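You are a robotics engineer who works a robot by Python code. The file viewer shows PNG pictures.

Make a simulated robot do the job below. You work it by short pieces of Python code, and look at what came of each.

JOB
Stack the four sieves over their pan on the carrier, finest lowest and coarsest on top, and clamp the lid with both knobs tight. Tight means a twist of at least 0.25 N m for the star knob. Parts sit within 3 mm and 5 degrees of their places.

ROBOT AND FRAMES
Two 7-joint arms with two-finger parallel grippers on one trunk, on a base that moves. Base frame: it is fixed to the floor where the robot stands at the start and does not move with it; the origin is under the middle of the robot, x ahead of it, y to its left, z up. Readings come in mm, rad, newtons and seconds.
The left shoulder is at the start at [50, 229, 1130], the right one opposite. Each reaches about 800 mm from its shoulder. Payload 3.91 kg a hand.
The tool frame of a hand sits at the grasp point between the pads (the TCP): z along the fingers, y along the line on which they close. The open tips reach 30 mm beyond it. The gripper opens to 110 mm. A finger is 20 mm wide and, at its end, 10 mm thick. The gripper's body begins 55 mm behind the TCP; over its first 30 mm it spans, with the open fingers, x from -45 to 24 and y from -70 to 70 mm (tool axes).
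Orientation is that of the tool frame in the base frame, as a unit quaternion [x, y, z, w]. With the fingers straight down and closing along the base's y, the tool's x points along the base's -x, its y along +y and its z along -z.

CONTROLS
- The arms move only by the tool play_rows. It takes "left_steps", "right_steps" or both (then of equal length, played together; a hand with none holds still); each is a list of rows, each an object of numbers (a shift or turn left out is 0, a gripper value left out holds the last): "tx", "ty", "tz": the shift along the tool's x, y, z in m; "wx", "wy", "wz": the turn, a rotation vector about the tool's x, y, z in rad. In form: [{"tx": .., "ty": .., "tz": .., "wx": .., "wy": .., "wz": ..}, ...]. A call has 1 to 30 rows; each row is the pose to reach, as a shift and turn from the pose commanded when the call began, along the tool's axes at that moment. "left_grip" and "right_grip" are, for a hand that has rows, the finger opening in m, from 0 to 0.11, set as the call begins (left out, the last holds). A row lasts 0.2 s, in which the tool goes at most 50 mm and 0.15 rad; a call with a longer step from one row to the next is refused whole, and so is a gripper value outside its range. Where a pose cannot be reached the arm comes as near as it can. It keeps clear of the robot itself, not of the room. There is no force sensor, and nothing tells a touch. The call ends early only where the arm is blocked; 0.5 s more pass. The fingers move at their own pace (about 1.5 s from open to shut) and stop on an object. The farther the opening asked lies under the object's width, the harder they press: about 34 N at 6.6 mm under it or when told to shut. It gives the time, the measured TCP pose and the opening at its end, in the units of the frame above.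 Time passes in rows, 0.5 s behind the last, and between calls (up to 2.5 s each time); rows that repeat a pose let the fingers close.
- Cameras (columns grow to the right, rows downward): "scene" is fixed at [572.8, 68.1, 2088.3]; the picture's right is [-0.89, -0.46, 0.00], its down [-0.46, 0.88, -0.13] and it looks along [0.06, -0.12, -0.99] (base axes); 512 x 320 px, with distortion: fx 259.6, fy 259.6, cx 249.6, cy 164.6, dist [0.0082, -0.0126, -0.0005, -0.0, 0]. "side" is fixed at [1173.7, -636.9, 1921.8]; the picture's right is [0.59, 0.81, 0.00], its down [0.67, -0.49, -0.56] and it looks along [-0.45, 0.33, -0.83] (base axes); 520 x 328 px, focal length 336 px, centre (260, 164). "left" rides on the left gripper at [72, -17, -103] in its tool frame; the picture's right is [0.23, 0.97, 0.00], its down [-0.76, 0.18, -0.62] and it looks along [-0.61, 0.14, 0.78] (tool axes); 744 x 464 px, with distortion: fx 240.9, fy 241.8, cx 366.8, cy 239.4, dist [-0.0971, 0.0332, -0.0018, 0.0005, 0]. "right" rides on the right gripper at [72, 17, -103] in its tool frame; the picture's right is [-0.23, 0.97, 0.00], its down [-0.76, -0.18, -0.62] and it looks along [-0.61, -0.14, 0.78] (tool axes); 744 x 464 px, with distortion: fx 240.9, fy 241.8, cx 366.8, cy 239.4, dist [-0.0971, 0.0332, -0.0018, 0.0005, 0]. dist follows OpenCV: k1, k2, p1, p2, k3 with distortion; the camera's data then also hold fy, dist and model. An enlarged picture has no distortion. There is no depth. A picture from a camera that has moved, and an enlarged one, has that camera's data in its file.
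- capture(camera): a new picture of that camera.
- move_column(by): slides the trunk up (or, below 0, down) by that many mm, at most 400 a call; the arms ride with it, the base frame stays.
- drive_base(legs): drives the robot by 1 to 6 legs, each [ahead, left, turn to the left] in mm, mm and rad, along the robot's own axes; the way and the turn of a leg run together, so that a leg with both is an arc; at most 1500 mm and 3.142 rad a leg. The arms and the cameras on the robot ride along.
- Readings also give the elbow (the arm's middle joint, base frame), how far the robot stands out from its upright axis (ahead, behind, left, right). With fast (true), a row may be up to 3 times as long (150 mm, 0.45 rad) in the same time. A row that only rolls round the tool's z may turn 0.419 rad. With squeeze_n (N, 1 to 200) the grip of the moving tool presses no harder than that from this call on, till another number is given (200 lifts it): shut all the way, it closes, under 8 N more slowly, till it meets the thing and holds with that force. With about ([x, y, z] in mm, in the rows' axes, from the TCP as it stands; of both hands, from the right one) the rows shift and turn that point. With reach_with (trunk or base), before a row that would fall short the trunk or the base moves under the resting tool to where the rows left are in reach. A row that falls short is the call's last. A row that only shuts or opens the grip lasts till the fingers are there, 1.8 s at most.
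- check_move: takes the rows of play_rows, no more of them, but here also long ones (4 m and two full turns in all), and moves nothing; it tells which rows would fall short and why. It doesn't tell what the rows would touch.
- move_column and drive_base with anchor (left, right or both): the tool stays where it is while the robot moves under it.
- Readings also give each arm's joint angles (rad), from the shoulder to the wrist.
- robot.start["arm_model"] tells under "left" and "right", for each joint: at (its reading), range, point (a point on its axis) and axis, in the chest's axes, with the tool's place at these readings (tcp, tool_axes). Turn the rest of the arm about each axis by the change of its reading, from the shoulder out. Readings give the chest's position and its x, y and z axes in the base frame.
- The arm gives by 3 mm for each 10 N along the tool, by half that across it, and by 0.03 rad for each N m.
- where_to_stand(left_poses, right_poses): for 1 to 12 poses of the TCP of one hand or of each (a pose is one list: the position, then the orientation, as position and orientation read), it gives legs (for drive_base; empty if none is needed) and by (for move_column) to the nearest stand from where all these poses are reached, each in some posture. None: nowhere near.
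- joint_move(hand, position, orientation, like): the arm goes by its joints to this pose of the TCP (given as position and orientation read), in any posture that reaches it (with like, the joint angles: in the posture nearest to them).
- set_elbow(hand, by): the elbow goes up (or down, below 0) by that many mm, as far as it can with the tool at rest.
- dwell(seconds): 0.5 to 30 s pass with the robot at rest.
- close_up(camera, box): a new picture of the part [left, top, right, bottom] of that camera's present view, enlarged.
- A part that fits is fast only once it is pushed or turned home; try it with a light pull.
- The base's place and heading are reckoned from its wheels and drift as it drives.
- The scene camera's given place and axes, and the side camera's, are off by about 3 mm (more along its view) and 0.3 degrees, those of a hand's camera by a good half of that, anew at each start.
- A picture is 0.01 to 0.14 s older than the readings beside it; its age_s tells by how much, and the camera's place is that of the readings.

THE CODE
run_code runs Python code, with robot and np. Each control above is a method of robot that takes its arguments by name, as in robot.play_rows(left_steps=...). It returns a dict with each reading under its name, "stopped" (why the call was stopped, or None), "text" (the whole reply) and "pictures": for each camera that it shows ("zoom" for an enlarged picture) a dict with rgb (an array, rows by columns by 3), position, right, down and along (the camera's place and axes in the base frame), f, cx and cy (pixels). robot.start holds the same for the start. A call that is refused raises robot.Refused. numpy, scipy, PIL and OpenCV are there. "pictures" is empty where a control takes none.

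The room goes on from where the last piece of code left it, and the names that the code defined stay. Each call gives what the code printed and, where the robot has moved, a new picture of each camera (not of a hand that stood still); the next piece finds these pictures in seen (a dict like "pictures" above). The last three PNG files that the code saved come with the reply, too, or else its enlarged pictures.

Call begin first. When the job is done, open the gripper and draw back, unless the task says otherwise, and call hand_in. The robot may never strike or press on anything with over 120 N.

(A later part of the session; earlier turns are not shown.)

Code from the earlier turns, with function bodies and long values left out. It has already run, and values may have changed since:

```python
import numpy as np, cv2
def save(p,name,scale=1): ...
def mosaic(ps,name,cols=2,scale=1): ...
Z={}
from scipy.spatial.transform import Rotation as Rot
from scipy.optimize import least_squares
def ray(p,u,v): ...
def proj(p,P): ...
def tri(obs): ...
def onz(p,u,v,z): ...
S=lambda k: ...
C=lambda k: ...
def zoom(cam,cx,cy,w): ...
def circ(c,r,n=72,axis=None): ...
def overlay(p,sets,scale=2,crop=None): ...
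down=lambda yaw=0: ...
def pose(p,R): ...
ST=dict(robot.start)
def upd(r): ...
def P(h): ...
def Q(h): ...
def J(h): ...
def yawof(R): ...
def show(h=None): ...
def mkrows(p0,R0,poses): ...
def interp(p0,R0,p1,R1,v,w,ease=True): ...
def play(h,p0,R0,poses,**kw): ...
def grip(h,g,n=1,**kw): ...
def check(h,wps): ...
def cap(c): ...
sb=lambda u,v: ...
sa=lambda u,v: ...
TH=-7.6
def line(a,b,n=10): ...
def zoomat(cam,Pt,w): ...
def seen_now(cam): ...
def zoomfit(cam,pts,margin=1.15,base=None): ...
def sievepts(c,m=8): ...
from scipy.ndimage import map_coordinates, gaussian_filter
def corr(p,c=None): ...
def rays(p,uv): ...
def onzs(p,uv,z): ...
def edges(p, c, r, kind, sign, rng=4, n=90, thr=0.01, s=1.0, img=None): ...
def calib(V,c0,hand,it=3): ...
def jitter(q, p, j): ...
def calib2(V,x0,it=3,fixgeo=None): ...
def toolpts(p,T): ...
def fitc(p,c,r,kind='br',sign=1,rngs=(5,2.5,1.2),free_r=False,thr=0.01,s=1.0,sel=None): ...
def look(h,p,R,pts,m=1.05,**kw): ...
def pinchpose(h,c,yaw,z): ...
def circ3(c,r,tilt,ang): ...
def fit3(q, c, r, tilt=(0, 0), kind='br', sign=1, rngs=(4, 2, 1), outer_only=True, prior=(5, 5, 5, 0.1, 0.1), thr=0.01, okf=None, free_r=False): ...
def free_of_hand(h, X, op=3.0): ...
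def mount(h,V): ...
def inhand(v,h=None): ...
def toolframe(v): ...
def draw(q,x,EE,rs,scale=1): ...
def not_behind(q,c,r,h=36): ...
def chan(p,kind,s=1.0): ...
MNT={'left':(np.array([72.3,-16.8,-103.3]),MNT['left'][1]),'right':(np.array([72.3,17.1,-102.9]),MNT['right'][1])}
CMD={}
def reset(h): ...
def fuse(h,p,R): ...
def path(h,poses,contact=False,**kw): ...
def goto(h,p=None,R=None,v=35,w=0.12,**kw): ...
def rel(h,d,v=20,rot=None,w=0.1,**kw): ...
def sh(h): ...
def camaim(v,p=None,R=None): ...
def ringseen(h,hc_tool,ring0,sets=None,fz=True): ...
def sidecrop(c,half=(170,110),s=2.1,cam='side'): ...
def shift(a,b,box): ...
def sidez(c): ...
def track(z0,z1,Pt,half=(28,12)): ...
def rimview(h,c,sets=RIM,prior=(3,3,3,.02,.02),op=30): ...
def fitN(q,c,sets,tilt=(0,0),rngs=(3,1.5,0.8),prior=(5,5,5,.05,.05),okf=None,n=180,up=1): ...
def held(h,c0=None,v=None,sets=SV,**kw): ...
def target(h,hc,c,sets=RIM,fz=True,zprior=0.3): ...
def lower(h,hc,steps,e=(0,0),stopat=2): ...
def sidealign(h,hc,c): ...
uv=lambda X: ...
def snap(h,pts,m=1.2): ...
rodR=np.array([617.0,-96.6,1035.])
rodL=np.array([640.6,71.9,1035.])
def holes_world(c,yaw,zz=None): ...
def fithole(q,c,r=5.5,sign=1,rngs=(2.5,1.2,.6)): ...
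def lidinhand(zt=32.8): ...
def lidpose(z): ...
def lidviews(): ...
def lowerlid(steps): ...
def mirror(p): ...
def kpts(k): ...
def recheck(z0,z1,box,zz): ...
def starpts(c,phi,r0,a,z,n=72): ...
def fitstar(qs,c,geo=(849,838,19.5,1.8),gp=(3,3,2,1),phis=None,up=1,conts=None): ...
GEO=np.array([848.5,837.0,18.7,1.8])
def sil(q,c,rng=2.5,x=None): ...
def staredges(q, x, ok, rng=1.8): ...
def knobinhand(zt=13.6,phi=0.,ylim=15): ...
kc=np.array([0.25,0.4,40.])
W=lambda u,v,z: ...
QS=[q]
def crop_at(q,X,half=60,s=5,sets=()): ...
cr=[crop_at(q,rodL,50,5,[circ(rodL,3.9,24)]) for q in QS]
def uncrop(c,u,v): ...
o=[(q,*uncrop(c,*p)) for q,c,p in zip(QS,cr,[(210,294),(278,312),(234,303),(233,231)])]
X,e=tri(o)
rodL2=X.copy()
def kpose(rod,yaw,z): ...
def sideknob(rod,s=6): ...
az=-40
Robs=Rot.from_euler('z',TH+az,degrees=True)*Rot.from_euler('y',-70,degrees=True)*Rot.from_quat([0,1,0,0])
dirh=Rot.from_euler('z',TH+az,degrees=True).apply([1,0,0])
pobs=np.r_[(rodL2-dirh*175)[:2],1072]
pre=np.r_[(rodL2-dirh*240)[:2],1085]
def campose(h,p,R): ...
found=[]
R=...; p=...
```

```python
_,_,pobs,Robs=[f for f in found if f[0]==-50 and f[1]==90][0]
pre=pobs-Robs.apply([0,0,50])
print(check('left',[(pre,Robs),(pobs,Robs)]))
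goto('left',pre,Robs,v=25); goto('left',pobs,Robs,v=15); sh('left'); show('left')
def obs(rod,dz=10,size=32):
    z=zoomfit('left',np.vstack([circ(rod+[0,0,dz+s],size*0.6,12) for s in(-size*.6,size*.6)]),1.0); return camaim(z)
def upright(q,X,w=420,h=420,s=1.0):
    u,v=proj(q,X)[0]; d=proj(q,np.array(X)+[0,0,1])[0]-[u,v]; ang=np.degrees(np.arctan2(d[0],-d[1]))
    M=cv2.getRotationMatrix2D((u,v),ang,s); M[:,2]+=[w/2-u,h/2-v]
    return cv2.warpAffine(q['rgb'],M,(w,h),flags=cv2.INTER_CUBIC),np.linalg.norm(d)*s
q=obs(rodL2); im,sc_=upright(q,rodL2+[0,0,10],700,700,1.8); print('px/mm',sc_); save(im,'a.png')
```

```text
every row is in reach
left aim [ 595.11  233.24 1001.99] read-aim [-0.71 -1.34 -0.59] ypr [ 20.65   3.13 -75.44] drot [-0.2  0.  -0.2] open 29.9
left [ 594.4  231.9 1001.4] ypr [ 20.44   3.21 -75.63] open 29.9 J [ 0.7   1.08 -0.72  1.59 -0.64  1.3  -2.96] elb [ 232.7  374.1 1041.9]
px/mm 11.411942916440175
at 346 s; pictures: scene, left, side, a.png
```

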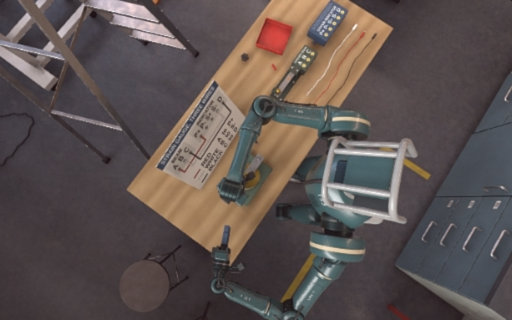

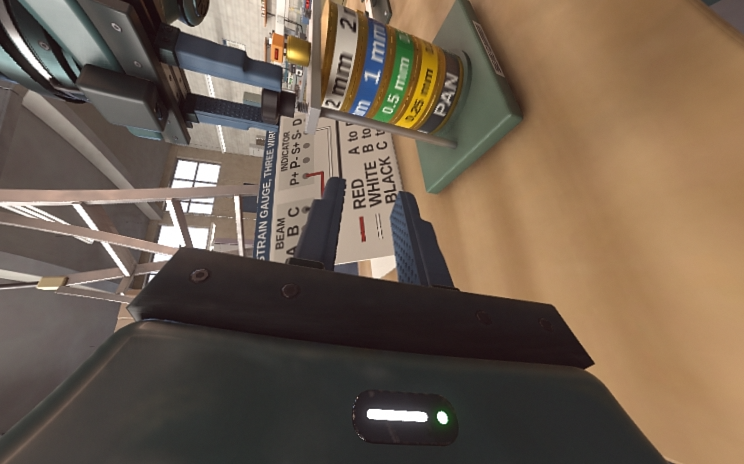

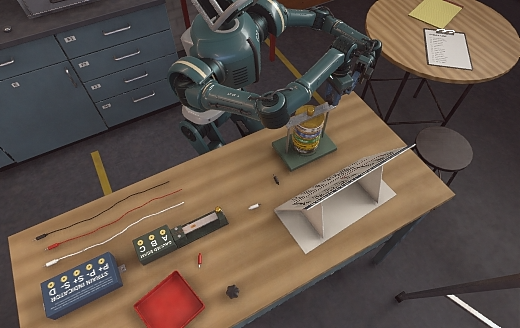

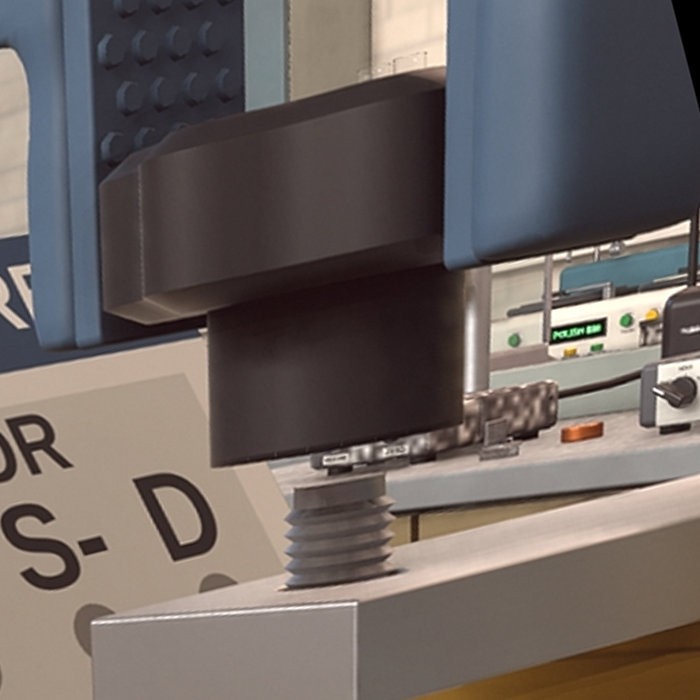

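```python
def rect(q,X,W_=56,zlo=-16,zhi=34,ppm=9):
    X=np.array(X,float); d=X-q['position']; d[2]=0; d/=np.linalg.norm(d); rgt=np.array([d[1],-d[0],0])
    a=(np.arange(W_*ppm)-W_*ppm/2)/ppm; b=zhi-np.arange((zhi-zlo)*ppm)/ppm
    A,B=np.meshgrid(a,b); Pn=X+A.reshape(-1,1)*rgt+B.reshape(-1,1)*np.array([0,0,1.])
    uvp=proj(q,Pn).astype(np.float32).reshape(A.shape+(2,))
    im=cv2.remap(q['rgb'],uvp[...,0],uvp[...,1],cv2.INTER_CUBIC)
    for z in range(zlo,zhi):
        y=int((zhi-z)*ppm); cv2.line(im,(0,y),(18 if z%5==0 else 8,y),(255,255,0),1)
        if z%5==0: cv2.putText(im,str(z),(20,y+4),0,0.4,(255,255,0),1)
    return im
def ob(rod,label=''):
    im=rect(obs(rod,8,36),rod); cv2.putText(im,label,(60,20),0,0.6,(0,255,0),2); return im
ims=[ob(rodL2,'%.1f'%CMD['right']['p'][2])]
for dz in(2,1.5,1.5,1.5,1.5):
    rel('right',[0,0,-dz],v=2,contact=True); print('aim z %.1f'%CMD['right']['p'][2],P('right')-CMD['right']['p']); ims.append(ob(rodL2,'%.1f'%CMD['right']['p'][2]))
mosaic(ims,'a.png',3)
```

```text
aim z 1079.3 [-0.96  0.37  0.02]
aim z 1077.8 [-0.46 -1.23  0.42]
aim z 1076.3 [ 0.24 -0.73 -0.48]
aim z 1074.8 [-0.56 -1.43  0.72]
aim z 1073.3 [-0.46 -1.33  2.22]
at 348 s; pictures: scene, right, side, a.png
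```

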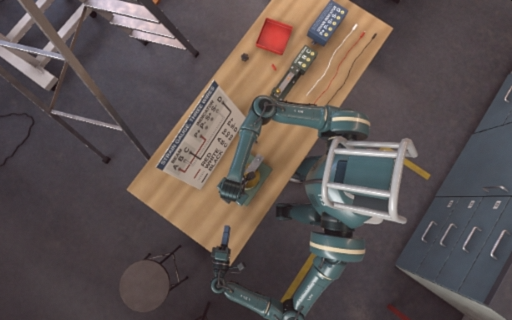

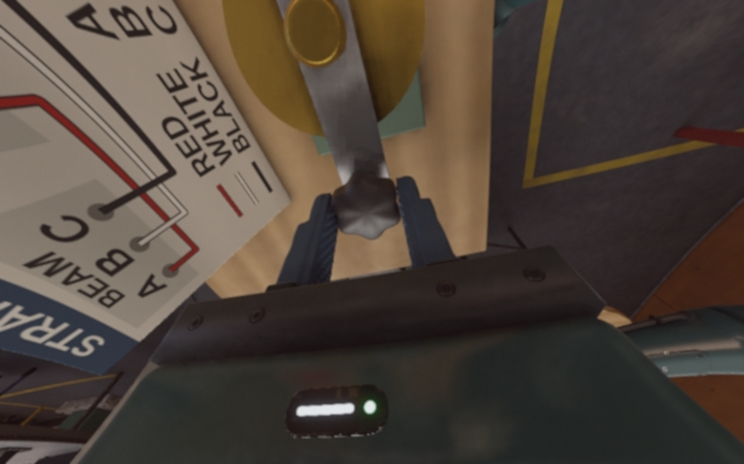

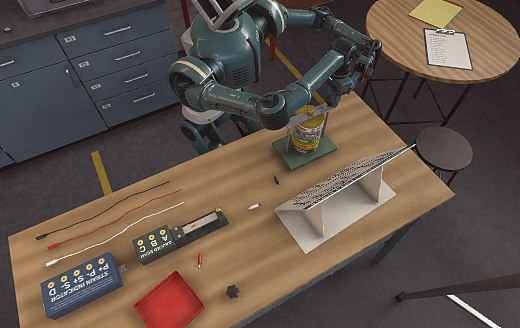

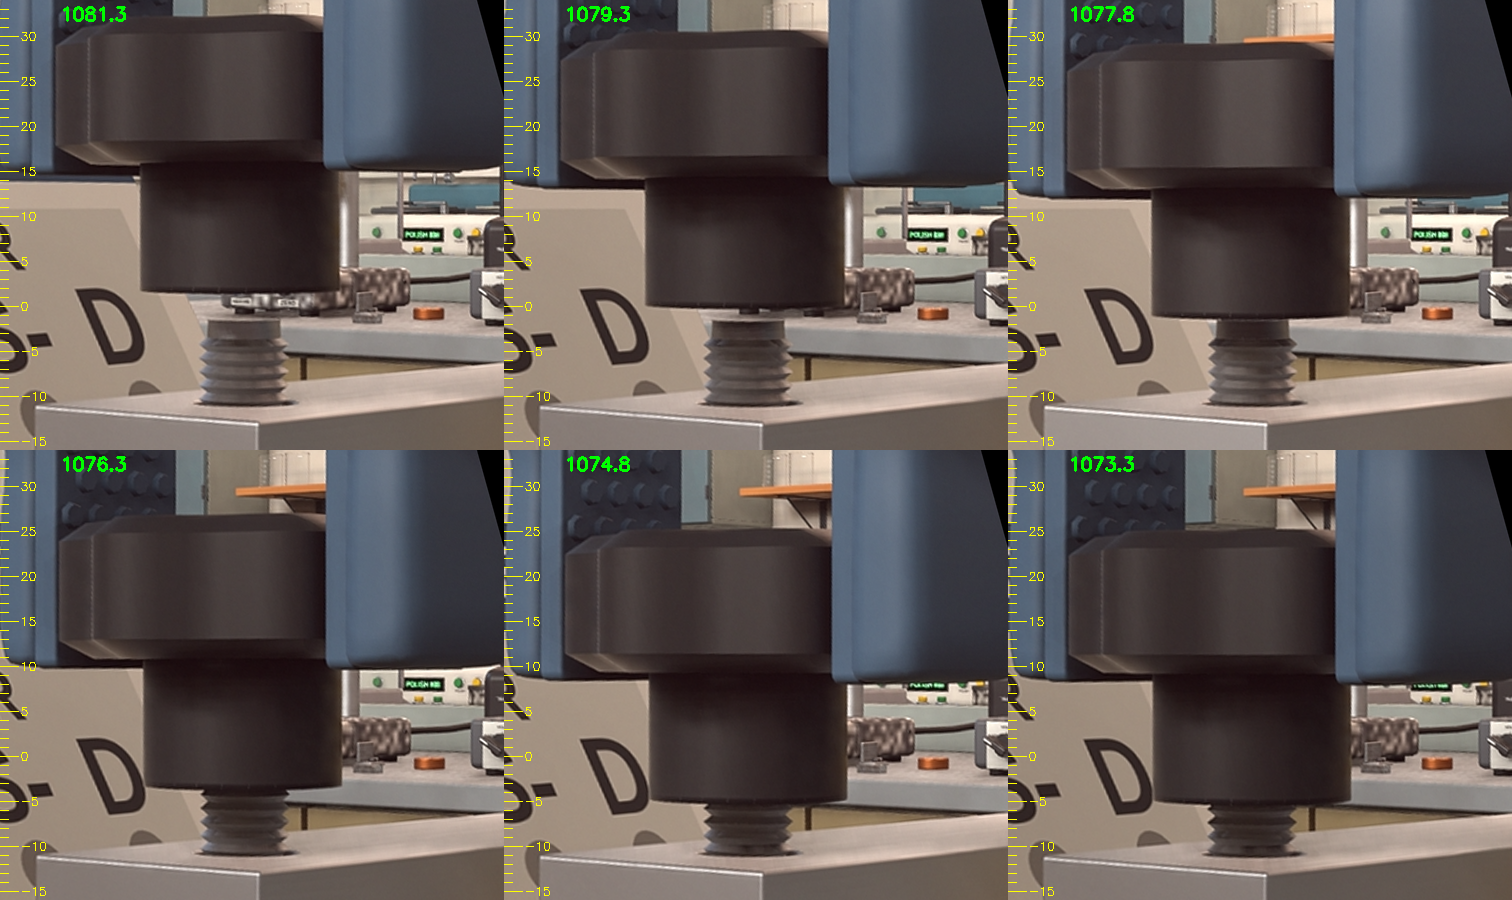

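```python
KS={'yaw':80.}
def turn(rod,dyaw,dz=0.,w=0.16,h='right',**kw):
    c=CMD[h]; ax=np.r_[(c['p']+c['R'].apply(kc))[:2],0]; n=max(1,int(np.ceil(abs(np.radians(dyaw))/w))); poses=[]
    for i in range(1,n+1):
        Rz=Rot.from_euler('z',dyaw*i/n,degrees=True); poses.append((ax+Rz.apply(c['p']-ax)+[0,0,dz*i/n],Rz*c['R']))
    vr=c['vr']; r=path(h,poses,contact=kw.pop('contact',True),**kw); KS['yaw']+=dyaw
    lag=np.degrees((Q(h)*CMD[h]['R'].inv()).as_rotvec())
    print('yaw %.0f aim z %.1f'%(KS['yaw'],CMD[h]['p'][2]),'read-aim',P(h)-CMD[h]['p'],'rot lag',lag,'open',ST[h+'_opening'],'J7 %.2f'%J(h)[6]); return lag[2]
ims=[]
for i in range(3):
    turn(rodL2,-60,-0.25); ims.append(ob(rodL2,'%.0f'%KS['yaw']))
mosaic(ims,'a.png',3)
```

```text
yaw 20 aim z 1073.0 read-aim [-0.68 -0.76  2.27] rot lag [0.09 0.03 0.14] open 38.1 J7 -1.74
yaw -40 aim z 1072.8 read-aim [-0.03  1.    1.42] rot lag [-0.04 -0.08  0.01] open 38.1 J7 -0.70
yaw -100 aim z 1072.5 read-aim [0.64 0.89 1.47] rot lag [ 0.09 -0.07  0.02] open 38.1 J7 0.32
at 354 s; pictures: scene, right, side, a.png
```

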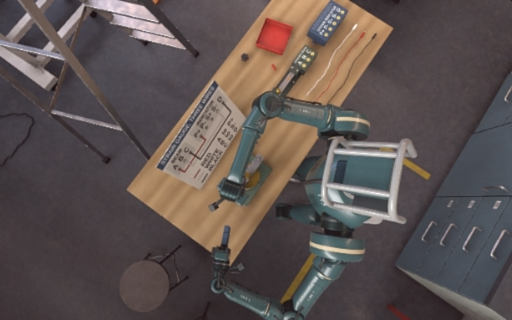

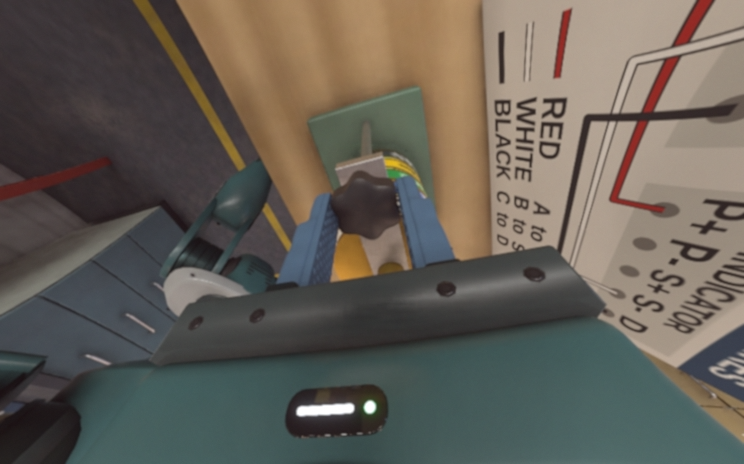

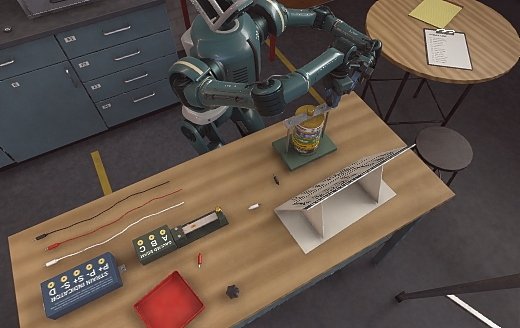

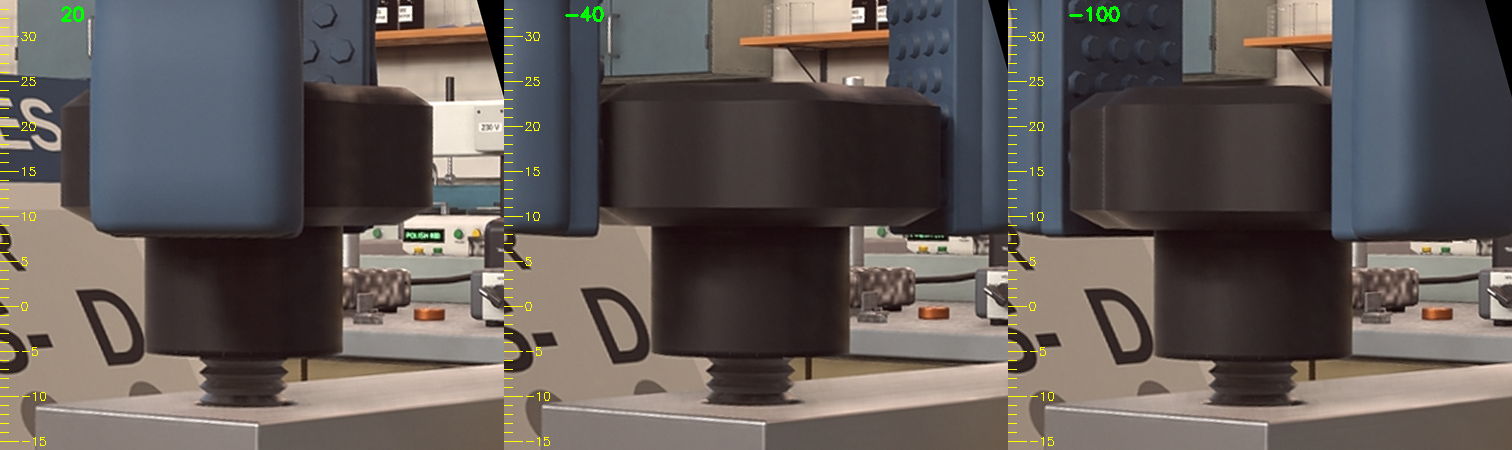

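```python
def hubz(rod):
    im=rect(obs(rod,8,36),rod); g=im.astype(float).mean(-1)
    cols=np.r_[155:190,300:330]; prof=gaussian_filter(g[:,cols].mean(1),1); lo=int((34-2)*9); hi=int((34+13)*9)
    gr=np.gradient(prof)[lo:hi]; i=np.argmax(gr>0.5*gr.max()); i=i+np.argmax(gr[i:i+5]); z=34-(lo+i)/9
    cv2.putText(im,'%.0f  hub %.1f'%(KS['yaw'],z),(60,20),0,0.6,(0,255,0),2); print('   hub z %.2f'%z); return z,im
ims=[]
turn(rodL2,-120,-0.5); ims.append(hubz(rodL2)[1])
rel('right',[0,0,1.3],v=2,contact=True)
print(grip('right',58)); ims.append(hubz(rodL2)[1])
turn(rodL2,300,0,w=0.3,contact=False); sh('right')
x,i0=knobinhand(13.6+ (CMD['right']['p'][2]-1073.6),ylim=25); ims.append(hubz(rodL2)[1])
mosaic(ims,'a.png',3); save(i0,'b.png')
```

```text
yaw -220 aim z 1072.0 read-aim [-0.59 -1.04  1.77] rot lag [-0.03 -0.13 -0.14] open 38.1 J7 2.32
   hub z -6.67
58.3
   hub z -6.56
yaw 80 aim z 1073.1 read-aim [ 0.55 -0.28 -0.13] rot lag [0.02 0.07 0.03] open 58.3 J7 -2.79
right aim [ 641.95   70.48 1073.13] read-aim [ 0.55 -0.28 -0.13] ypr [80.15 -0.04  0.33] drot [0.02 0.07 0.03] open 58.3
star c [1.18 1.13] phi 0.0 ztop,zbot,r0,a [13.13 24.63 18.67  1.78] res 0.06
   hub z -6.56
at 362 s; pictures: scene, right, side, a.png, b.png
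```

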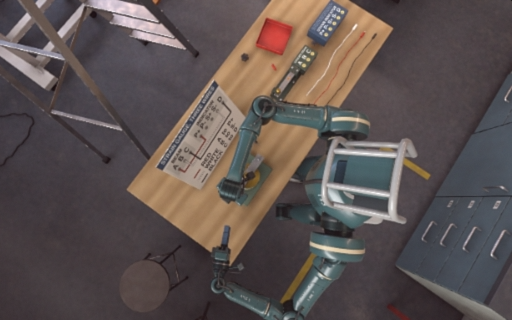

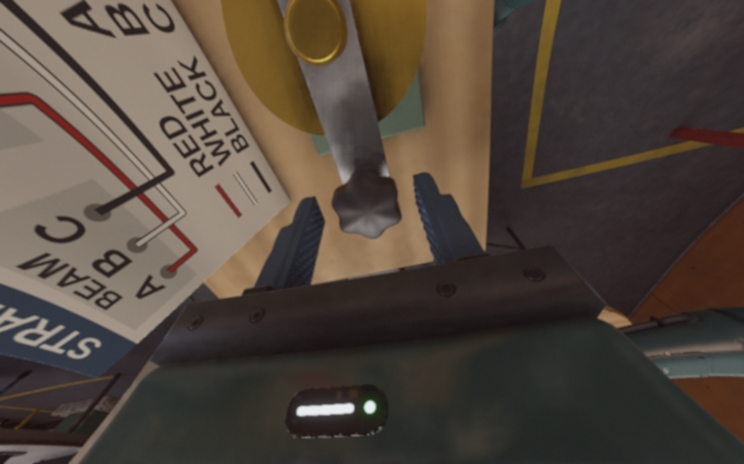

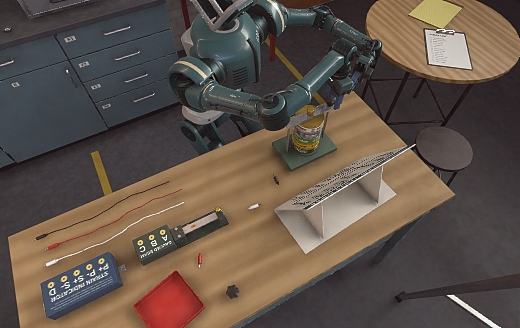

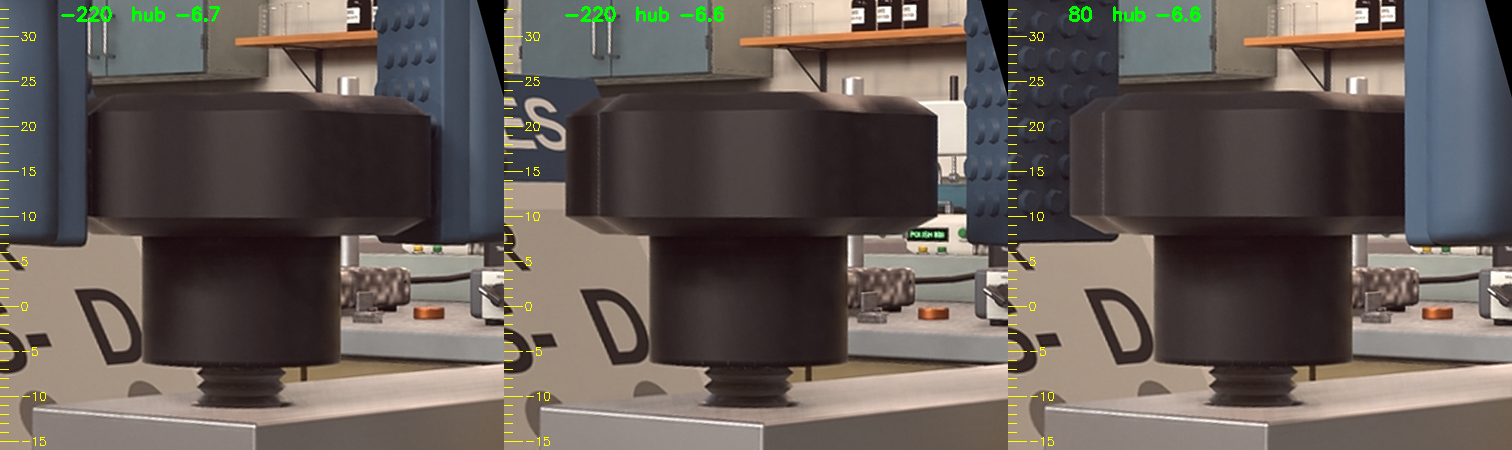

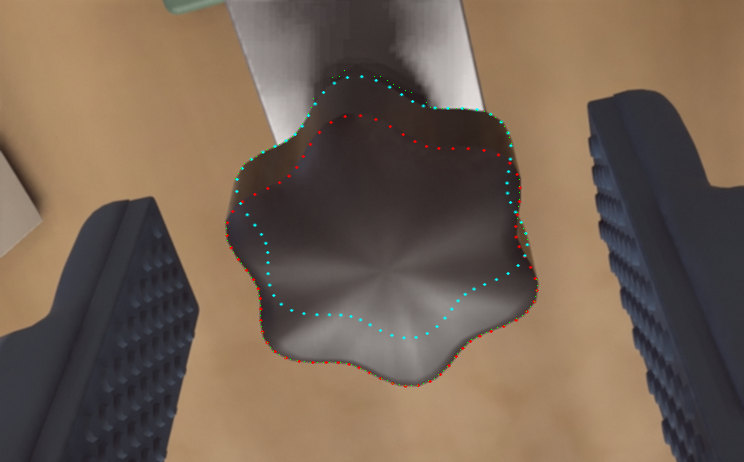

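```python
def recentre(hub,z0,phi=0.):
    zt=13.6+(CMD['right']['p'][2]-(z0+hub))
    x,im=knobinhand(zt,phi,ylim=25); R=CMD['right']['R']; d=R.apply([x[0]-kc[0],x[1]-kc[1],0]); ph=(np.degrees(x[2])+30)%60-30
    Rn=down(KS['yaw']-ph); KS['yaw']-=ph
    p=CMD['right']['p']+d; p[2]=z0+hub-0.3
    goto('right',p,Rn,v=3); return x
def stroke(rod,hub,z0,hubstop,n=5,step=60):
    recentre(hub,z0); print('grip',grip('right',0)); tot=0; ims=[]
    for i in range(n):
        lag=turn(rod,-step,-1.5*step/360); tot+=step; hub,im=hubz(rod); ims.append(im)
        if hub<hubstop or lag>0.7: break
    return hub,tot,ims
def rewind(rod,yaw0):
    grip('right',58); d=60*np.floor((yaw0-KS['yaw'])/60+0.25); turn(rod,d,0,w=0.3,contact=False)
hub=-6.6; IM=[]
for s in range(3):
    hub,tot,ims=stroke(rodL2,hub,1080.2,-10.6); IM.append(ims[-1])
    if tot<300: break
    rewind(rodL2,80)
mosaic(IM,'a.png',3)
```

```text
star c [1.19 1.13] phi 0.0 ztop,zbot,r0,a [13.13 24.63 18.67  1.78] res 0.06
grip 38.3
yaw 20 aim z 1073.1 read-aim [-0.69  0.86  0.01] rot lag [ 0.02  0.04 -0.1 ] open 38.3 J7 -1.73
   hub z -6.44
yaw -40 aim z 1072.8 read-aim [-0.35  1.15  0.06] rot lag [ 0.12 -0.08 -0.26] open 38.3 J7 -0.70
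   hub z -6.78
yaw -100 aim z 1072.6 read-aim [ 0.28  0.75 -0.19] rot lag [ 0.07 -0.07 -0.37] open 38.3 J7 0.33
   hub z -7.00
yaw -160 aim z 1072.3 read-aim [ 0.27  0.26 -0.14] rot lag [ 0.   -0.15 -0.21] open 38.3 J7 1.34
   hub z -7.33
yaw -220 aim z 1072.1 read-aim [-0.07 -0.02 -0.19] rot lag [-0.01  0.04 -0.41] open 38.3 J7 2.33
   hub z -7.56
yaw 80 aim z 1072.4 read-aim [-0.41 -0.26  0.21] rot lag [ 0.05 -0.03 -0.01] open 57.5 J7 -2.77
star c [ 0.73 -0.2 ] phi 0.2 ztop,zbot,r0,a [13.34 24.84 18.64  1.77] res 0.05
grip 38.3
yaw 20 aim z 1072.0 read-aim [-0.36  0.45 -0.6 ] rot lag [-0.03  0.28 -0.1 ] open 38.3 J7 -1.73
   hub z -8.00
yaw -40 aim z 1071.8 read-aim [-0.04  3.15 -1.25] rot lag [ 0.26  0.02 -0.4 ] open 38.3 J7 -0.69
   hub z -8.00
yaw -100 aim z 1071.5 read-aim [1.08 4.2  0.6 ] rot lag [ 0.28 -0.08 -0.35] open 38.3 J7 0.34
   hub z -8.00
yaw -160 aim z 1071.3 read-aim [ 3.09  2.06 -0.75] rot lag [ 0.03 -0.28 -0.46] open 38.3 J7 1.35
   hub z -8.22
yaw -220 aim z 1071.0 read-aim [ 2.48 -0.04 -0.7 ] rot lag [-0.29 -0.13 -0.3 ] open 38.3 J7 2.33
   hub z -8.78
yaw 80 aim z 1070.7 read-aim [ 0.15  0.42 -0.25] rot lag [-0.01 -0.04  0.05] open 58.1 J7 -2.77
star c [0.25 0.41] phi 0.6 ztop,zbot,r0,a [12.83 24.33 18.72  1.77] res 0.05
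grip 38.3
yaw 19 aim z 1071.1 read-aim [-0.47  0.98  0.01] rot lag [ 0.23  0.04 -0.1 ] open 38.3 J7 -1.72
   hub z -9.44
yaw -41 aim z 1070.8 read-aim [-1.13  3.15 -0.24] rot lag [ 0.07 -0.15 -0.46] open 38.3 J7 -0.68
   hub z -9.33
yaw -101 aim z 1070.6 read-aim [0.64 0.95 0.21] rot lag [ 0.16 -0.02 -0.34] open 38.3 J7 0.34
   hub z -9.33
yaw -161 aim z 1070.3 read-aim [0.96 0.18 0.26] rot lag [ 0.13 -0.09 -0.23] open 38.3 J7 1.36
   hub z -9.89
yaw -221 aim z 1070.1 read-aim [ 0.22 -0.39 -0.29] rot lag [ 0.   -0.   -0.46] open 38.3 J7 2.35
   hub z -10.00
yaw 79 aim z 1069.8 read-aim [ 0.02  0.17 -0.2 ] rot lag [-0.05  0.02 -0.02] open 58.1 J7 -2.75
at 407 s; pictures: scene, right, side, a.png
```

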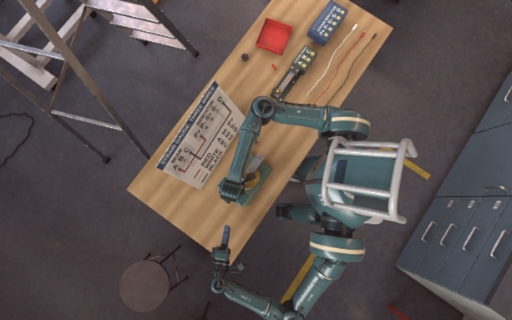

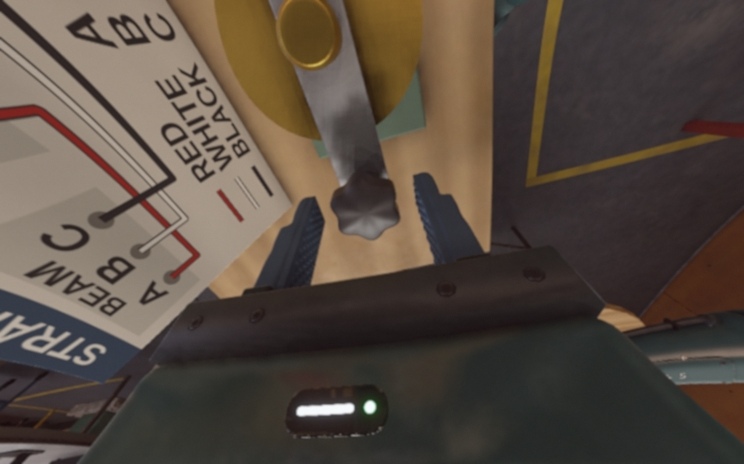

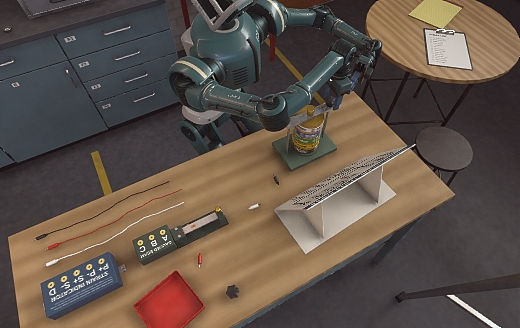

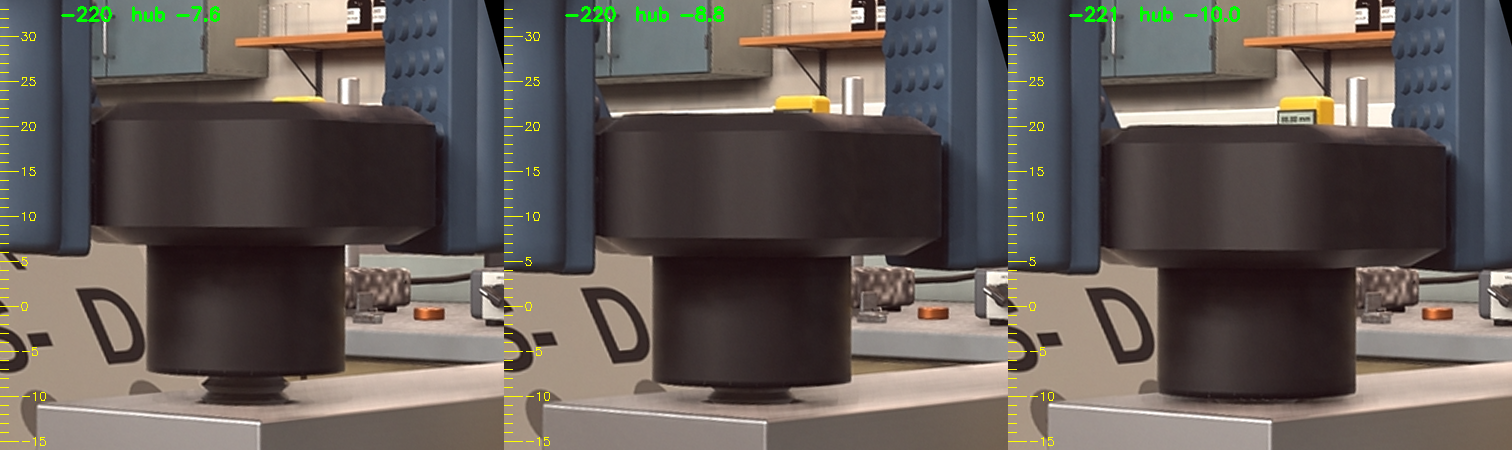

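```python
rel('right',[0,0,55],v=12); sh('right')
z1=zoom('side',305,140,120)
print('carrier moved mm',recheck(Z['side','carrier'],z1,[170,260,240,315],850),recheck(Z['side','carrier'],z1,[370,175,420,225],850))
print(check('right',[(W(690,-230,1125),down(-20)),(W(760,-340,1020),down(-40)),([926.8,-560,915],down(-51.5))]))
goto('right',W(680,-100,1130),down(20),v=30); goto('right',W(700,-300,1090),down(-30),v=30); goto('right',W(820,-400,990),down(-45),v=30)
k1=np.array([926.9,-560.2,848.5]); R=down(-51.5)
goto('right',[k1[0],k1[1],915],R,v=20,grip=60); q=snap('right',kpts(k1)); x,i0=fitstar([q],k1,GEO,(.05,.05,.3,.2))
goto('right',[x[0],x[1],890],R,v=10); q=snap('right',kpts(k1)); x,i1=fitstar([q],k1,GEO,(.05,.05,.3,.2)); sh('right')
goto('right',[x[0],x[1],861],R,v=8); sh('right'); x,i2=knobinhand(12.6,ylim=25)
mosaic(i0+[i2],'a.png')
```

```text
right aim [ 640.33   69.74 1124.65] read-aim [-0.53 -0.14 -0.25] ypr [78.82  0.22  0.05] drot [-0.03  0.01 -0.1 ] open 58.1
carrier moved mm [-0.32  0.13  0.  ] [-0.11 -0.4   0.  ]
every row is in reach
star c [ 926.61 -558.85] phi 8.3 ztop,zbot,r0,a [848.5  837.    18.67   1.75] res 0.14
star c [ 926.8  -559.45] phi 8.4 ztop,zbot,r0,a [848.5  837.    18.81   1.77] res 0.13
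right aim [ 926.44 -558.46  889.44] read-aim [-0.54  0.26 -0.24] ypr [-51.51  -0.     0.05] drot [ 0.08 -0.01 -0.03] open 60.4
right aim [ 926.55 -559.42  860.87] read-aim [-1.05  0.12 -0.57] ypr [-51.51   0.01   0.01] drot [ 0.09 -0.04 -0.04] open 60.4
star c [-0.88  0.63] phi 0.2 ztop,zbot,r0,a [12.6  24.1  19.01  1.78] res 0.05
at 420 s; pictures: scene, right, side, a.png
```

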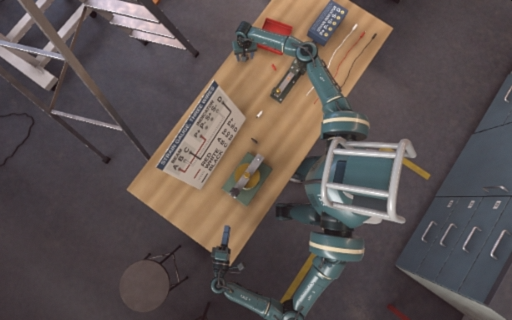

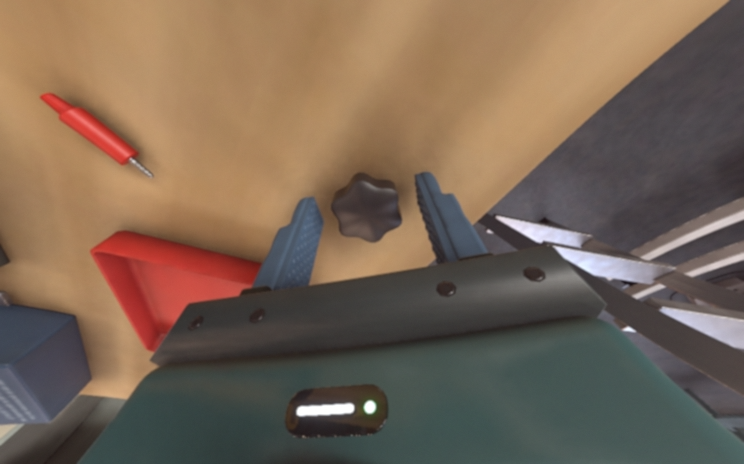

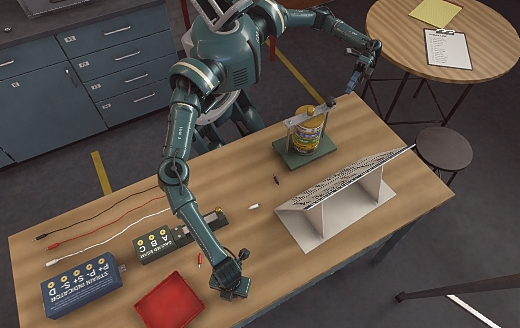

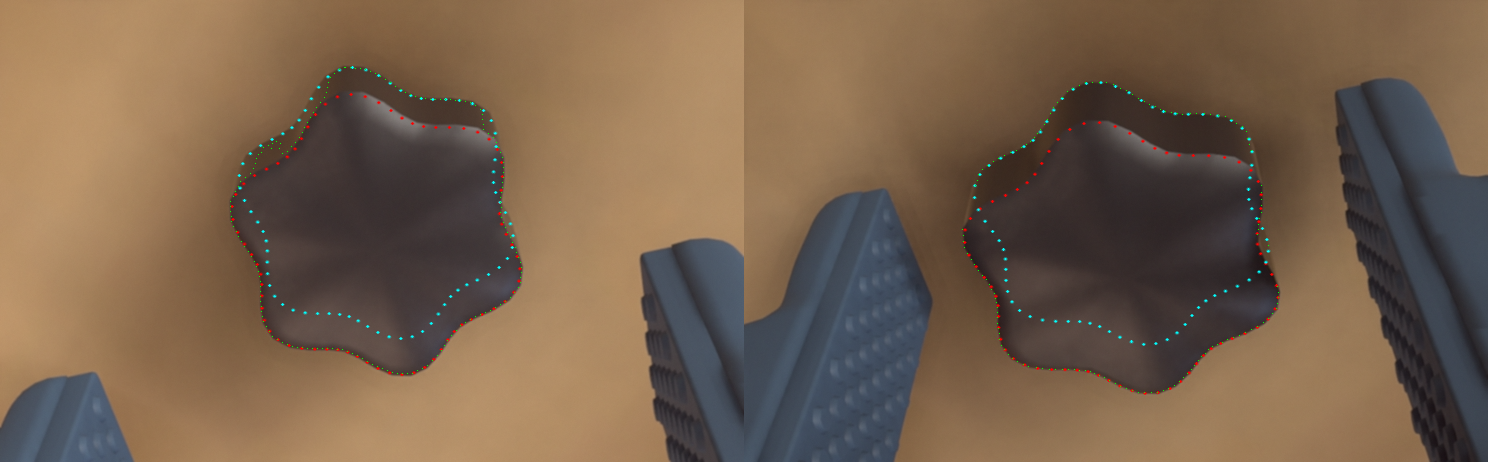

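```python
def knob2(zt=13.,ylim=25,quiet=False):
    v=zoomfit('right',P('right')+Q('right').apply(np.vstack([circ([0,0,zt],26),circ([0,0,zt+26],20)])),1.2); q=inhand(v)
    full=lambda y:np.array([y[0],y[1],y[2],y[3],y[3]+11.5,18.69,1.76])
    def resid(y,D):
        x=full(y); ds=[]
        for z in np.linspace(x[3],x[4],7):
            X=(q['position']+D*((z-q['position'][2])/D[:,2])[:,None])[:,:2]-x[:2]
            ds.append(np.linalg.norm(X,axis=1)-x[5]-x[6]*np.cos(6*(np.arctan2(X[:,1],X[:,0])-x[2])))
        return np.min(ds,0)
    y=np.array([0,0,0,zt],float)
    for rng in(2.5,1.2,0.7):
        C=staredges(q,full(y),lambda b:abs(b[1])<ylim,rng); D=rays(q,C)
        y=min((least_squares(resid,y+[0,0,dp,0],args=(D,),loss='cauchy',f_scale=0.15) for dp in((0,.2,-.2) if rng>2 else (0,))),key=lambda s:s.cost).x
    print('knob in hand x %.2f y %.2f ztop %.2f phi %.2f res %.3f n %d'%(y[0],y[1],y[3],np.degrees(y[2]),np.median(abs(resid(y,D))),len(C)))
    x=full(y); return y,overlay(q,[starpts(x,x[2],x[5],x[6],x[3]),starpts(x,x[2],x[5],x[6],x[4])],1)
knob2(12)
print(grip('right',0)); knob2(12,15)
rel('right',[0,0,15],v=5); rel('right',[-20,10,60],v=15); sh('right'); y,i1=knob2(12,15)
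goto('right',W(760,-340,1020),down(-40),v=30); goto('right',W(690,-200,1120),down(-20),v=30)
rodR2=rodR+(rodL2-rodL)
print(check('right',[(np.r_[rodR2[:2],1122],down(-20)),(np.r_[rodR2[:2],1122],down(70)),(np.r_[rodR2[:2],1065],down(70))]))
```

```text
knob in hand x 0.30 y 0.88 ztop 10.63 phi 0.11 res 0.056 n 146
38.4
knob in hand x 0.39 y 0.41 ztop 10.96 phi -0.08 res 0.032 n 84
right aim [ 906.45 -549.71  935.92] read-aim [ 0.05 -0.99  0.18] ypr [-51.51   0.02   0.04] drot [ 0.07 -0.03 -0.03] open 38.4
knob in hand x 0.23 y 0.37 ztop 11.20 phi -0.08 res 0.025 n 84
every row is in reach
at 428 s; pictures: scene, right, side, 880_zoom.png, 883_zoom.png, 887_zoom.png
```

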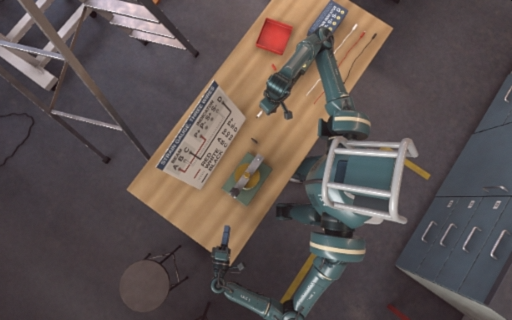

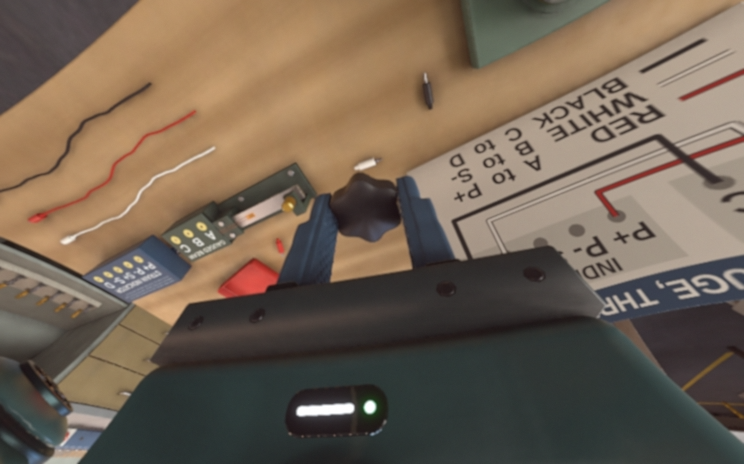

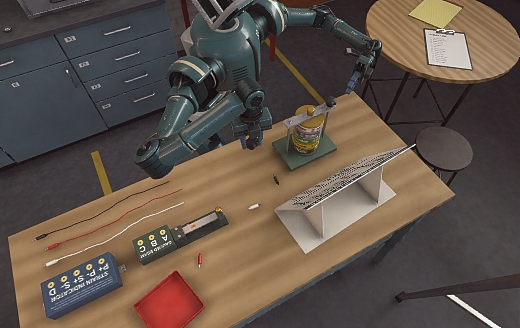

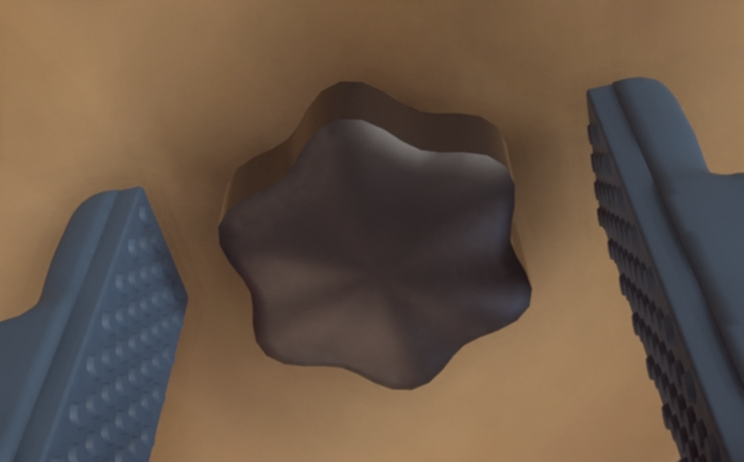

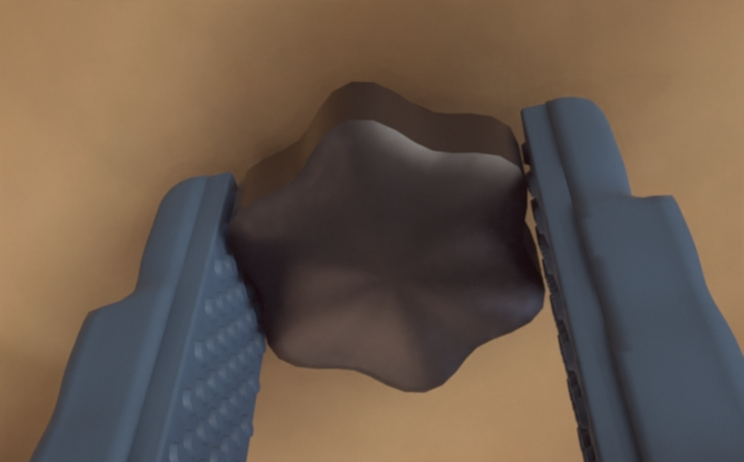

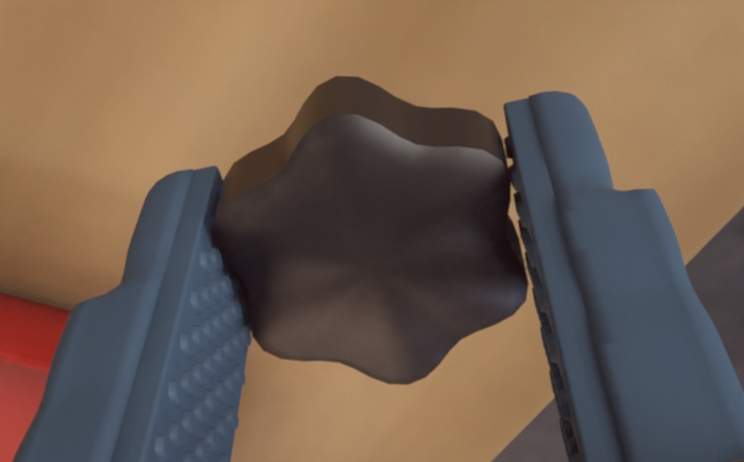

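```python
c=CMD['left']; camp=c['p']+c['R'].apply(MNT['left'][0]); Rz=Rot.from_euler('z',-12,degrees=True)
pn,Rn=camp+Rz.apply(c['p']-camp),Rz*c['R']; print(uv(pn),check('left',[(pn,Rn)]),proj(campose('left',pn,Rn),[rodL2,rodR2]))
goto('left',pn,Rn,v=10,w=0.06); sh('left')
QS=[]
for yaw in(-20,-110,70):
    goto('right',np.r_[rodR2[:2],1124],down(yaw),w=0.15,v=25); sh('right'); QS.append(snap('right',circ(rodR2,14))); print(J('right'))
cr=[crop_at(q,rodR2,50,5,[circ(rodR2,3.9,24)]) for q in QS]
mosaic([c[0] for c in cr],'a.png',3)
```

```text
[ 546.04  288.79 1001.99] every row is in reach [[289.84 165.72]
 [293.4   87.57]]
left aim [ 579.61  214.27 1001.6 ] read-aim [ 0.39  0.53 -0.9 ] ypr [  8.66   3.17 -75.51] drot [-0.16  0.06  0.02] open 29.9
right aim [ 617.17  -98.12 1123.95] read-aim [-0.17 -0.38 -0.05] ypr [-19.98   0.06  -0.01] drot [0.03 0.16 0.06] open 38.4
[ 1.9   0.56 -1.39  1.99 -1.16  1.77 -0.91]
right aim [ 617.37  -97.83 1124.21] read-aim [ 0.03 -0.17  0.29] ypr [-110.12   -0.17    0.12] drot [-0.15 -0.04 -0.09] open 38.4
[ 2.09  0.56 -1.6   1.99 -1.06  1.63  0.59]
right aim [ 617.25  -98.08 1124.44] read-aim [-0.05 -0.22  0.26] ypr [70.04 -0.08 -0.05] drot [ 0.01 -0.02  0.01] open 38.4
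[ 2.9   0.13 -2.54  1.99 -0.28  1.04  3.01]
at 440 s; pictures: scene, right, left, side, a.png
```

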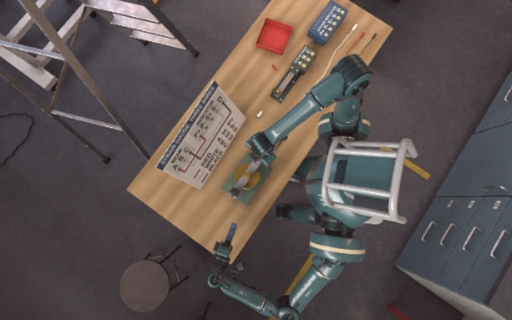

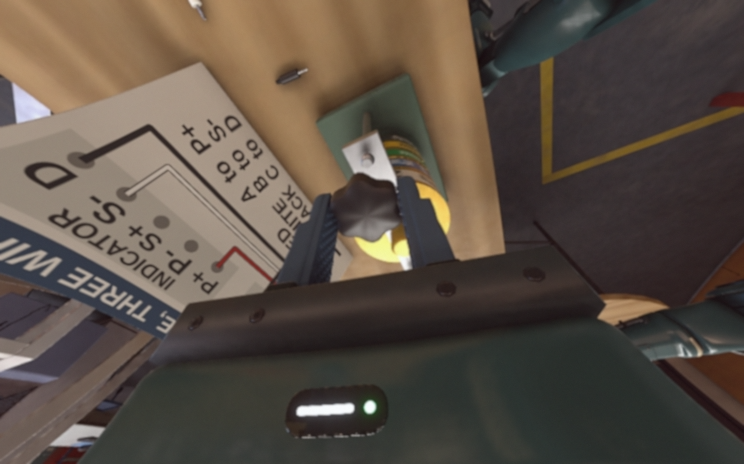

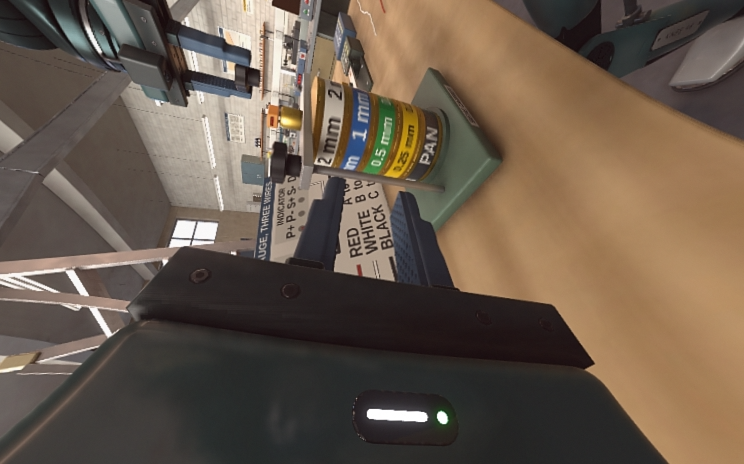

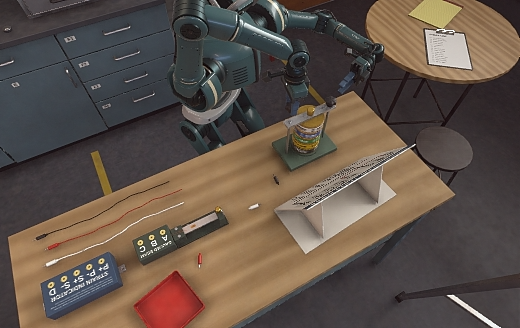

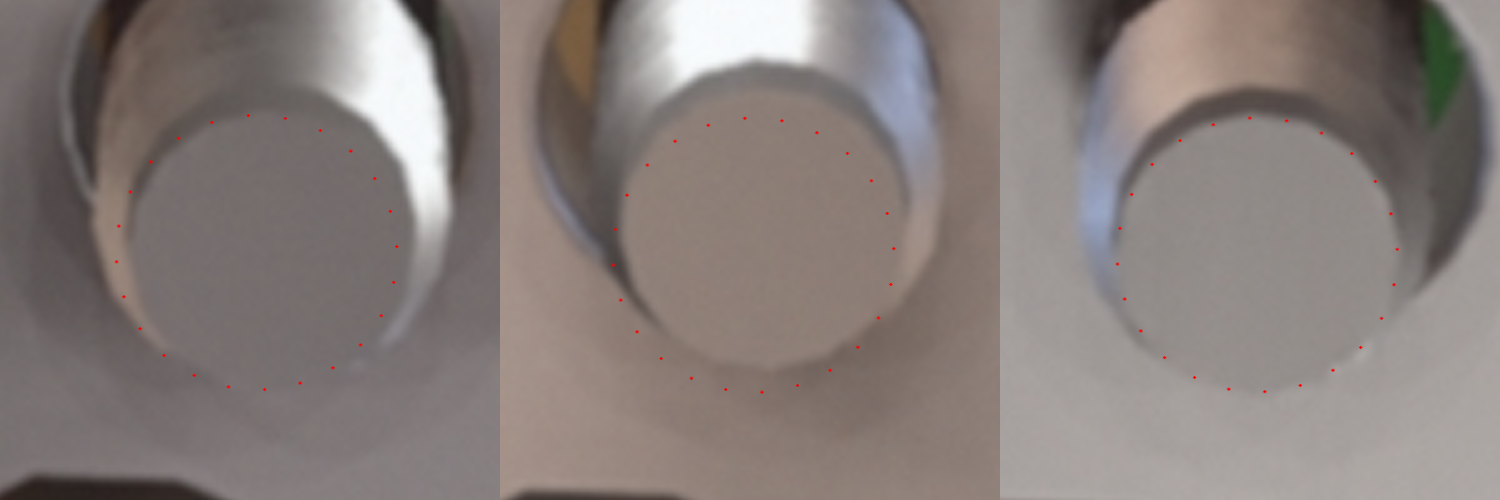

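```python
o=[(q,*uncrop(c,*p)) for q,c,p in zip(QS,cr,[(274,250),(265,230),(257,253)])]
X,e=tri(o); print(X,e); rodR3=X.copy(); rodR3[2]=1036.67
KS['yaw']=70-360.
for i in range(3): turn(rodR3,120,0,w=0.2,contact=False); show('right')
```

```text
[ 617.72  -97.49 1035.69] [0.1, 0.1, 0.2]
yaw -170 aim z 1124.9 read-aim [ 0.02 -0.09  0.42] rot lag [0.08 0.01 0.07] open 38.4 J7 1.48
right [ 617.3  -98.  1125.3] ypr [-169.67   -0.08   -0.35] open 38.4 J [ 2.39  0.52 -1.93  1.99 -0.89  1.4   1.48] elb [ 630.1 -396.4 1351.8]
yaw -50 aim z 1125.3 read-aim [ 0.01 -0.02  0.34] rot lag [-0.02 -0.   -0.02] open 38.4 J7 -0.47
right [ 617.5  -98.4 1125.6] ypr [-49.8   -0.14  -0.31] open 38.4 J [ 2.1   0.56 -1.6   1.99 -1.06  1.62 -0.47] elb [ 669.8 -393.  1289.3]
yaw 70 aim z 1125.1 read-aim [-0.07 -0.21 -0.12] rot lag [-0.05 -0.02  0.02] open 38.4 J7 -2.48
right [ 617.6  -98.5 1125. ] ypr [70.3   0.01 -0.41] open 38.4 J [ 1.9   0.55 -1.38  2.   -1.17  1.78 -2.48] elb [ 687.8 -379.6 1244.5]
at 447 s; pictures: scene, side
```

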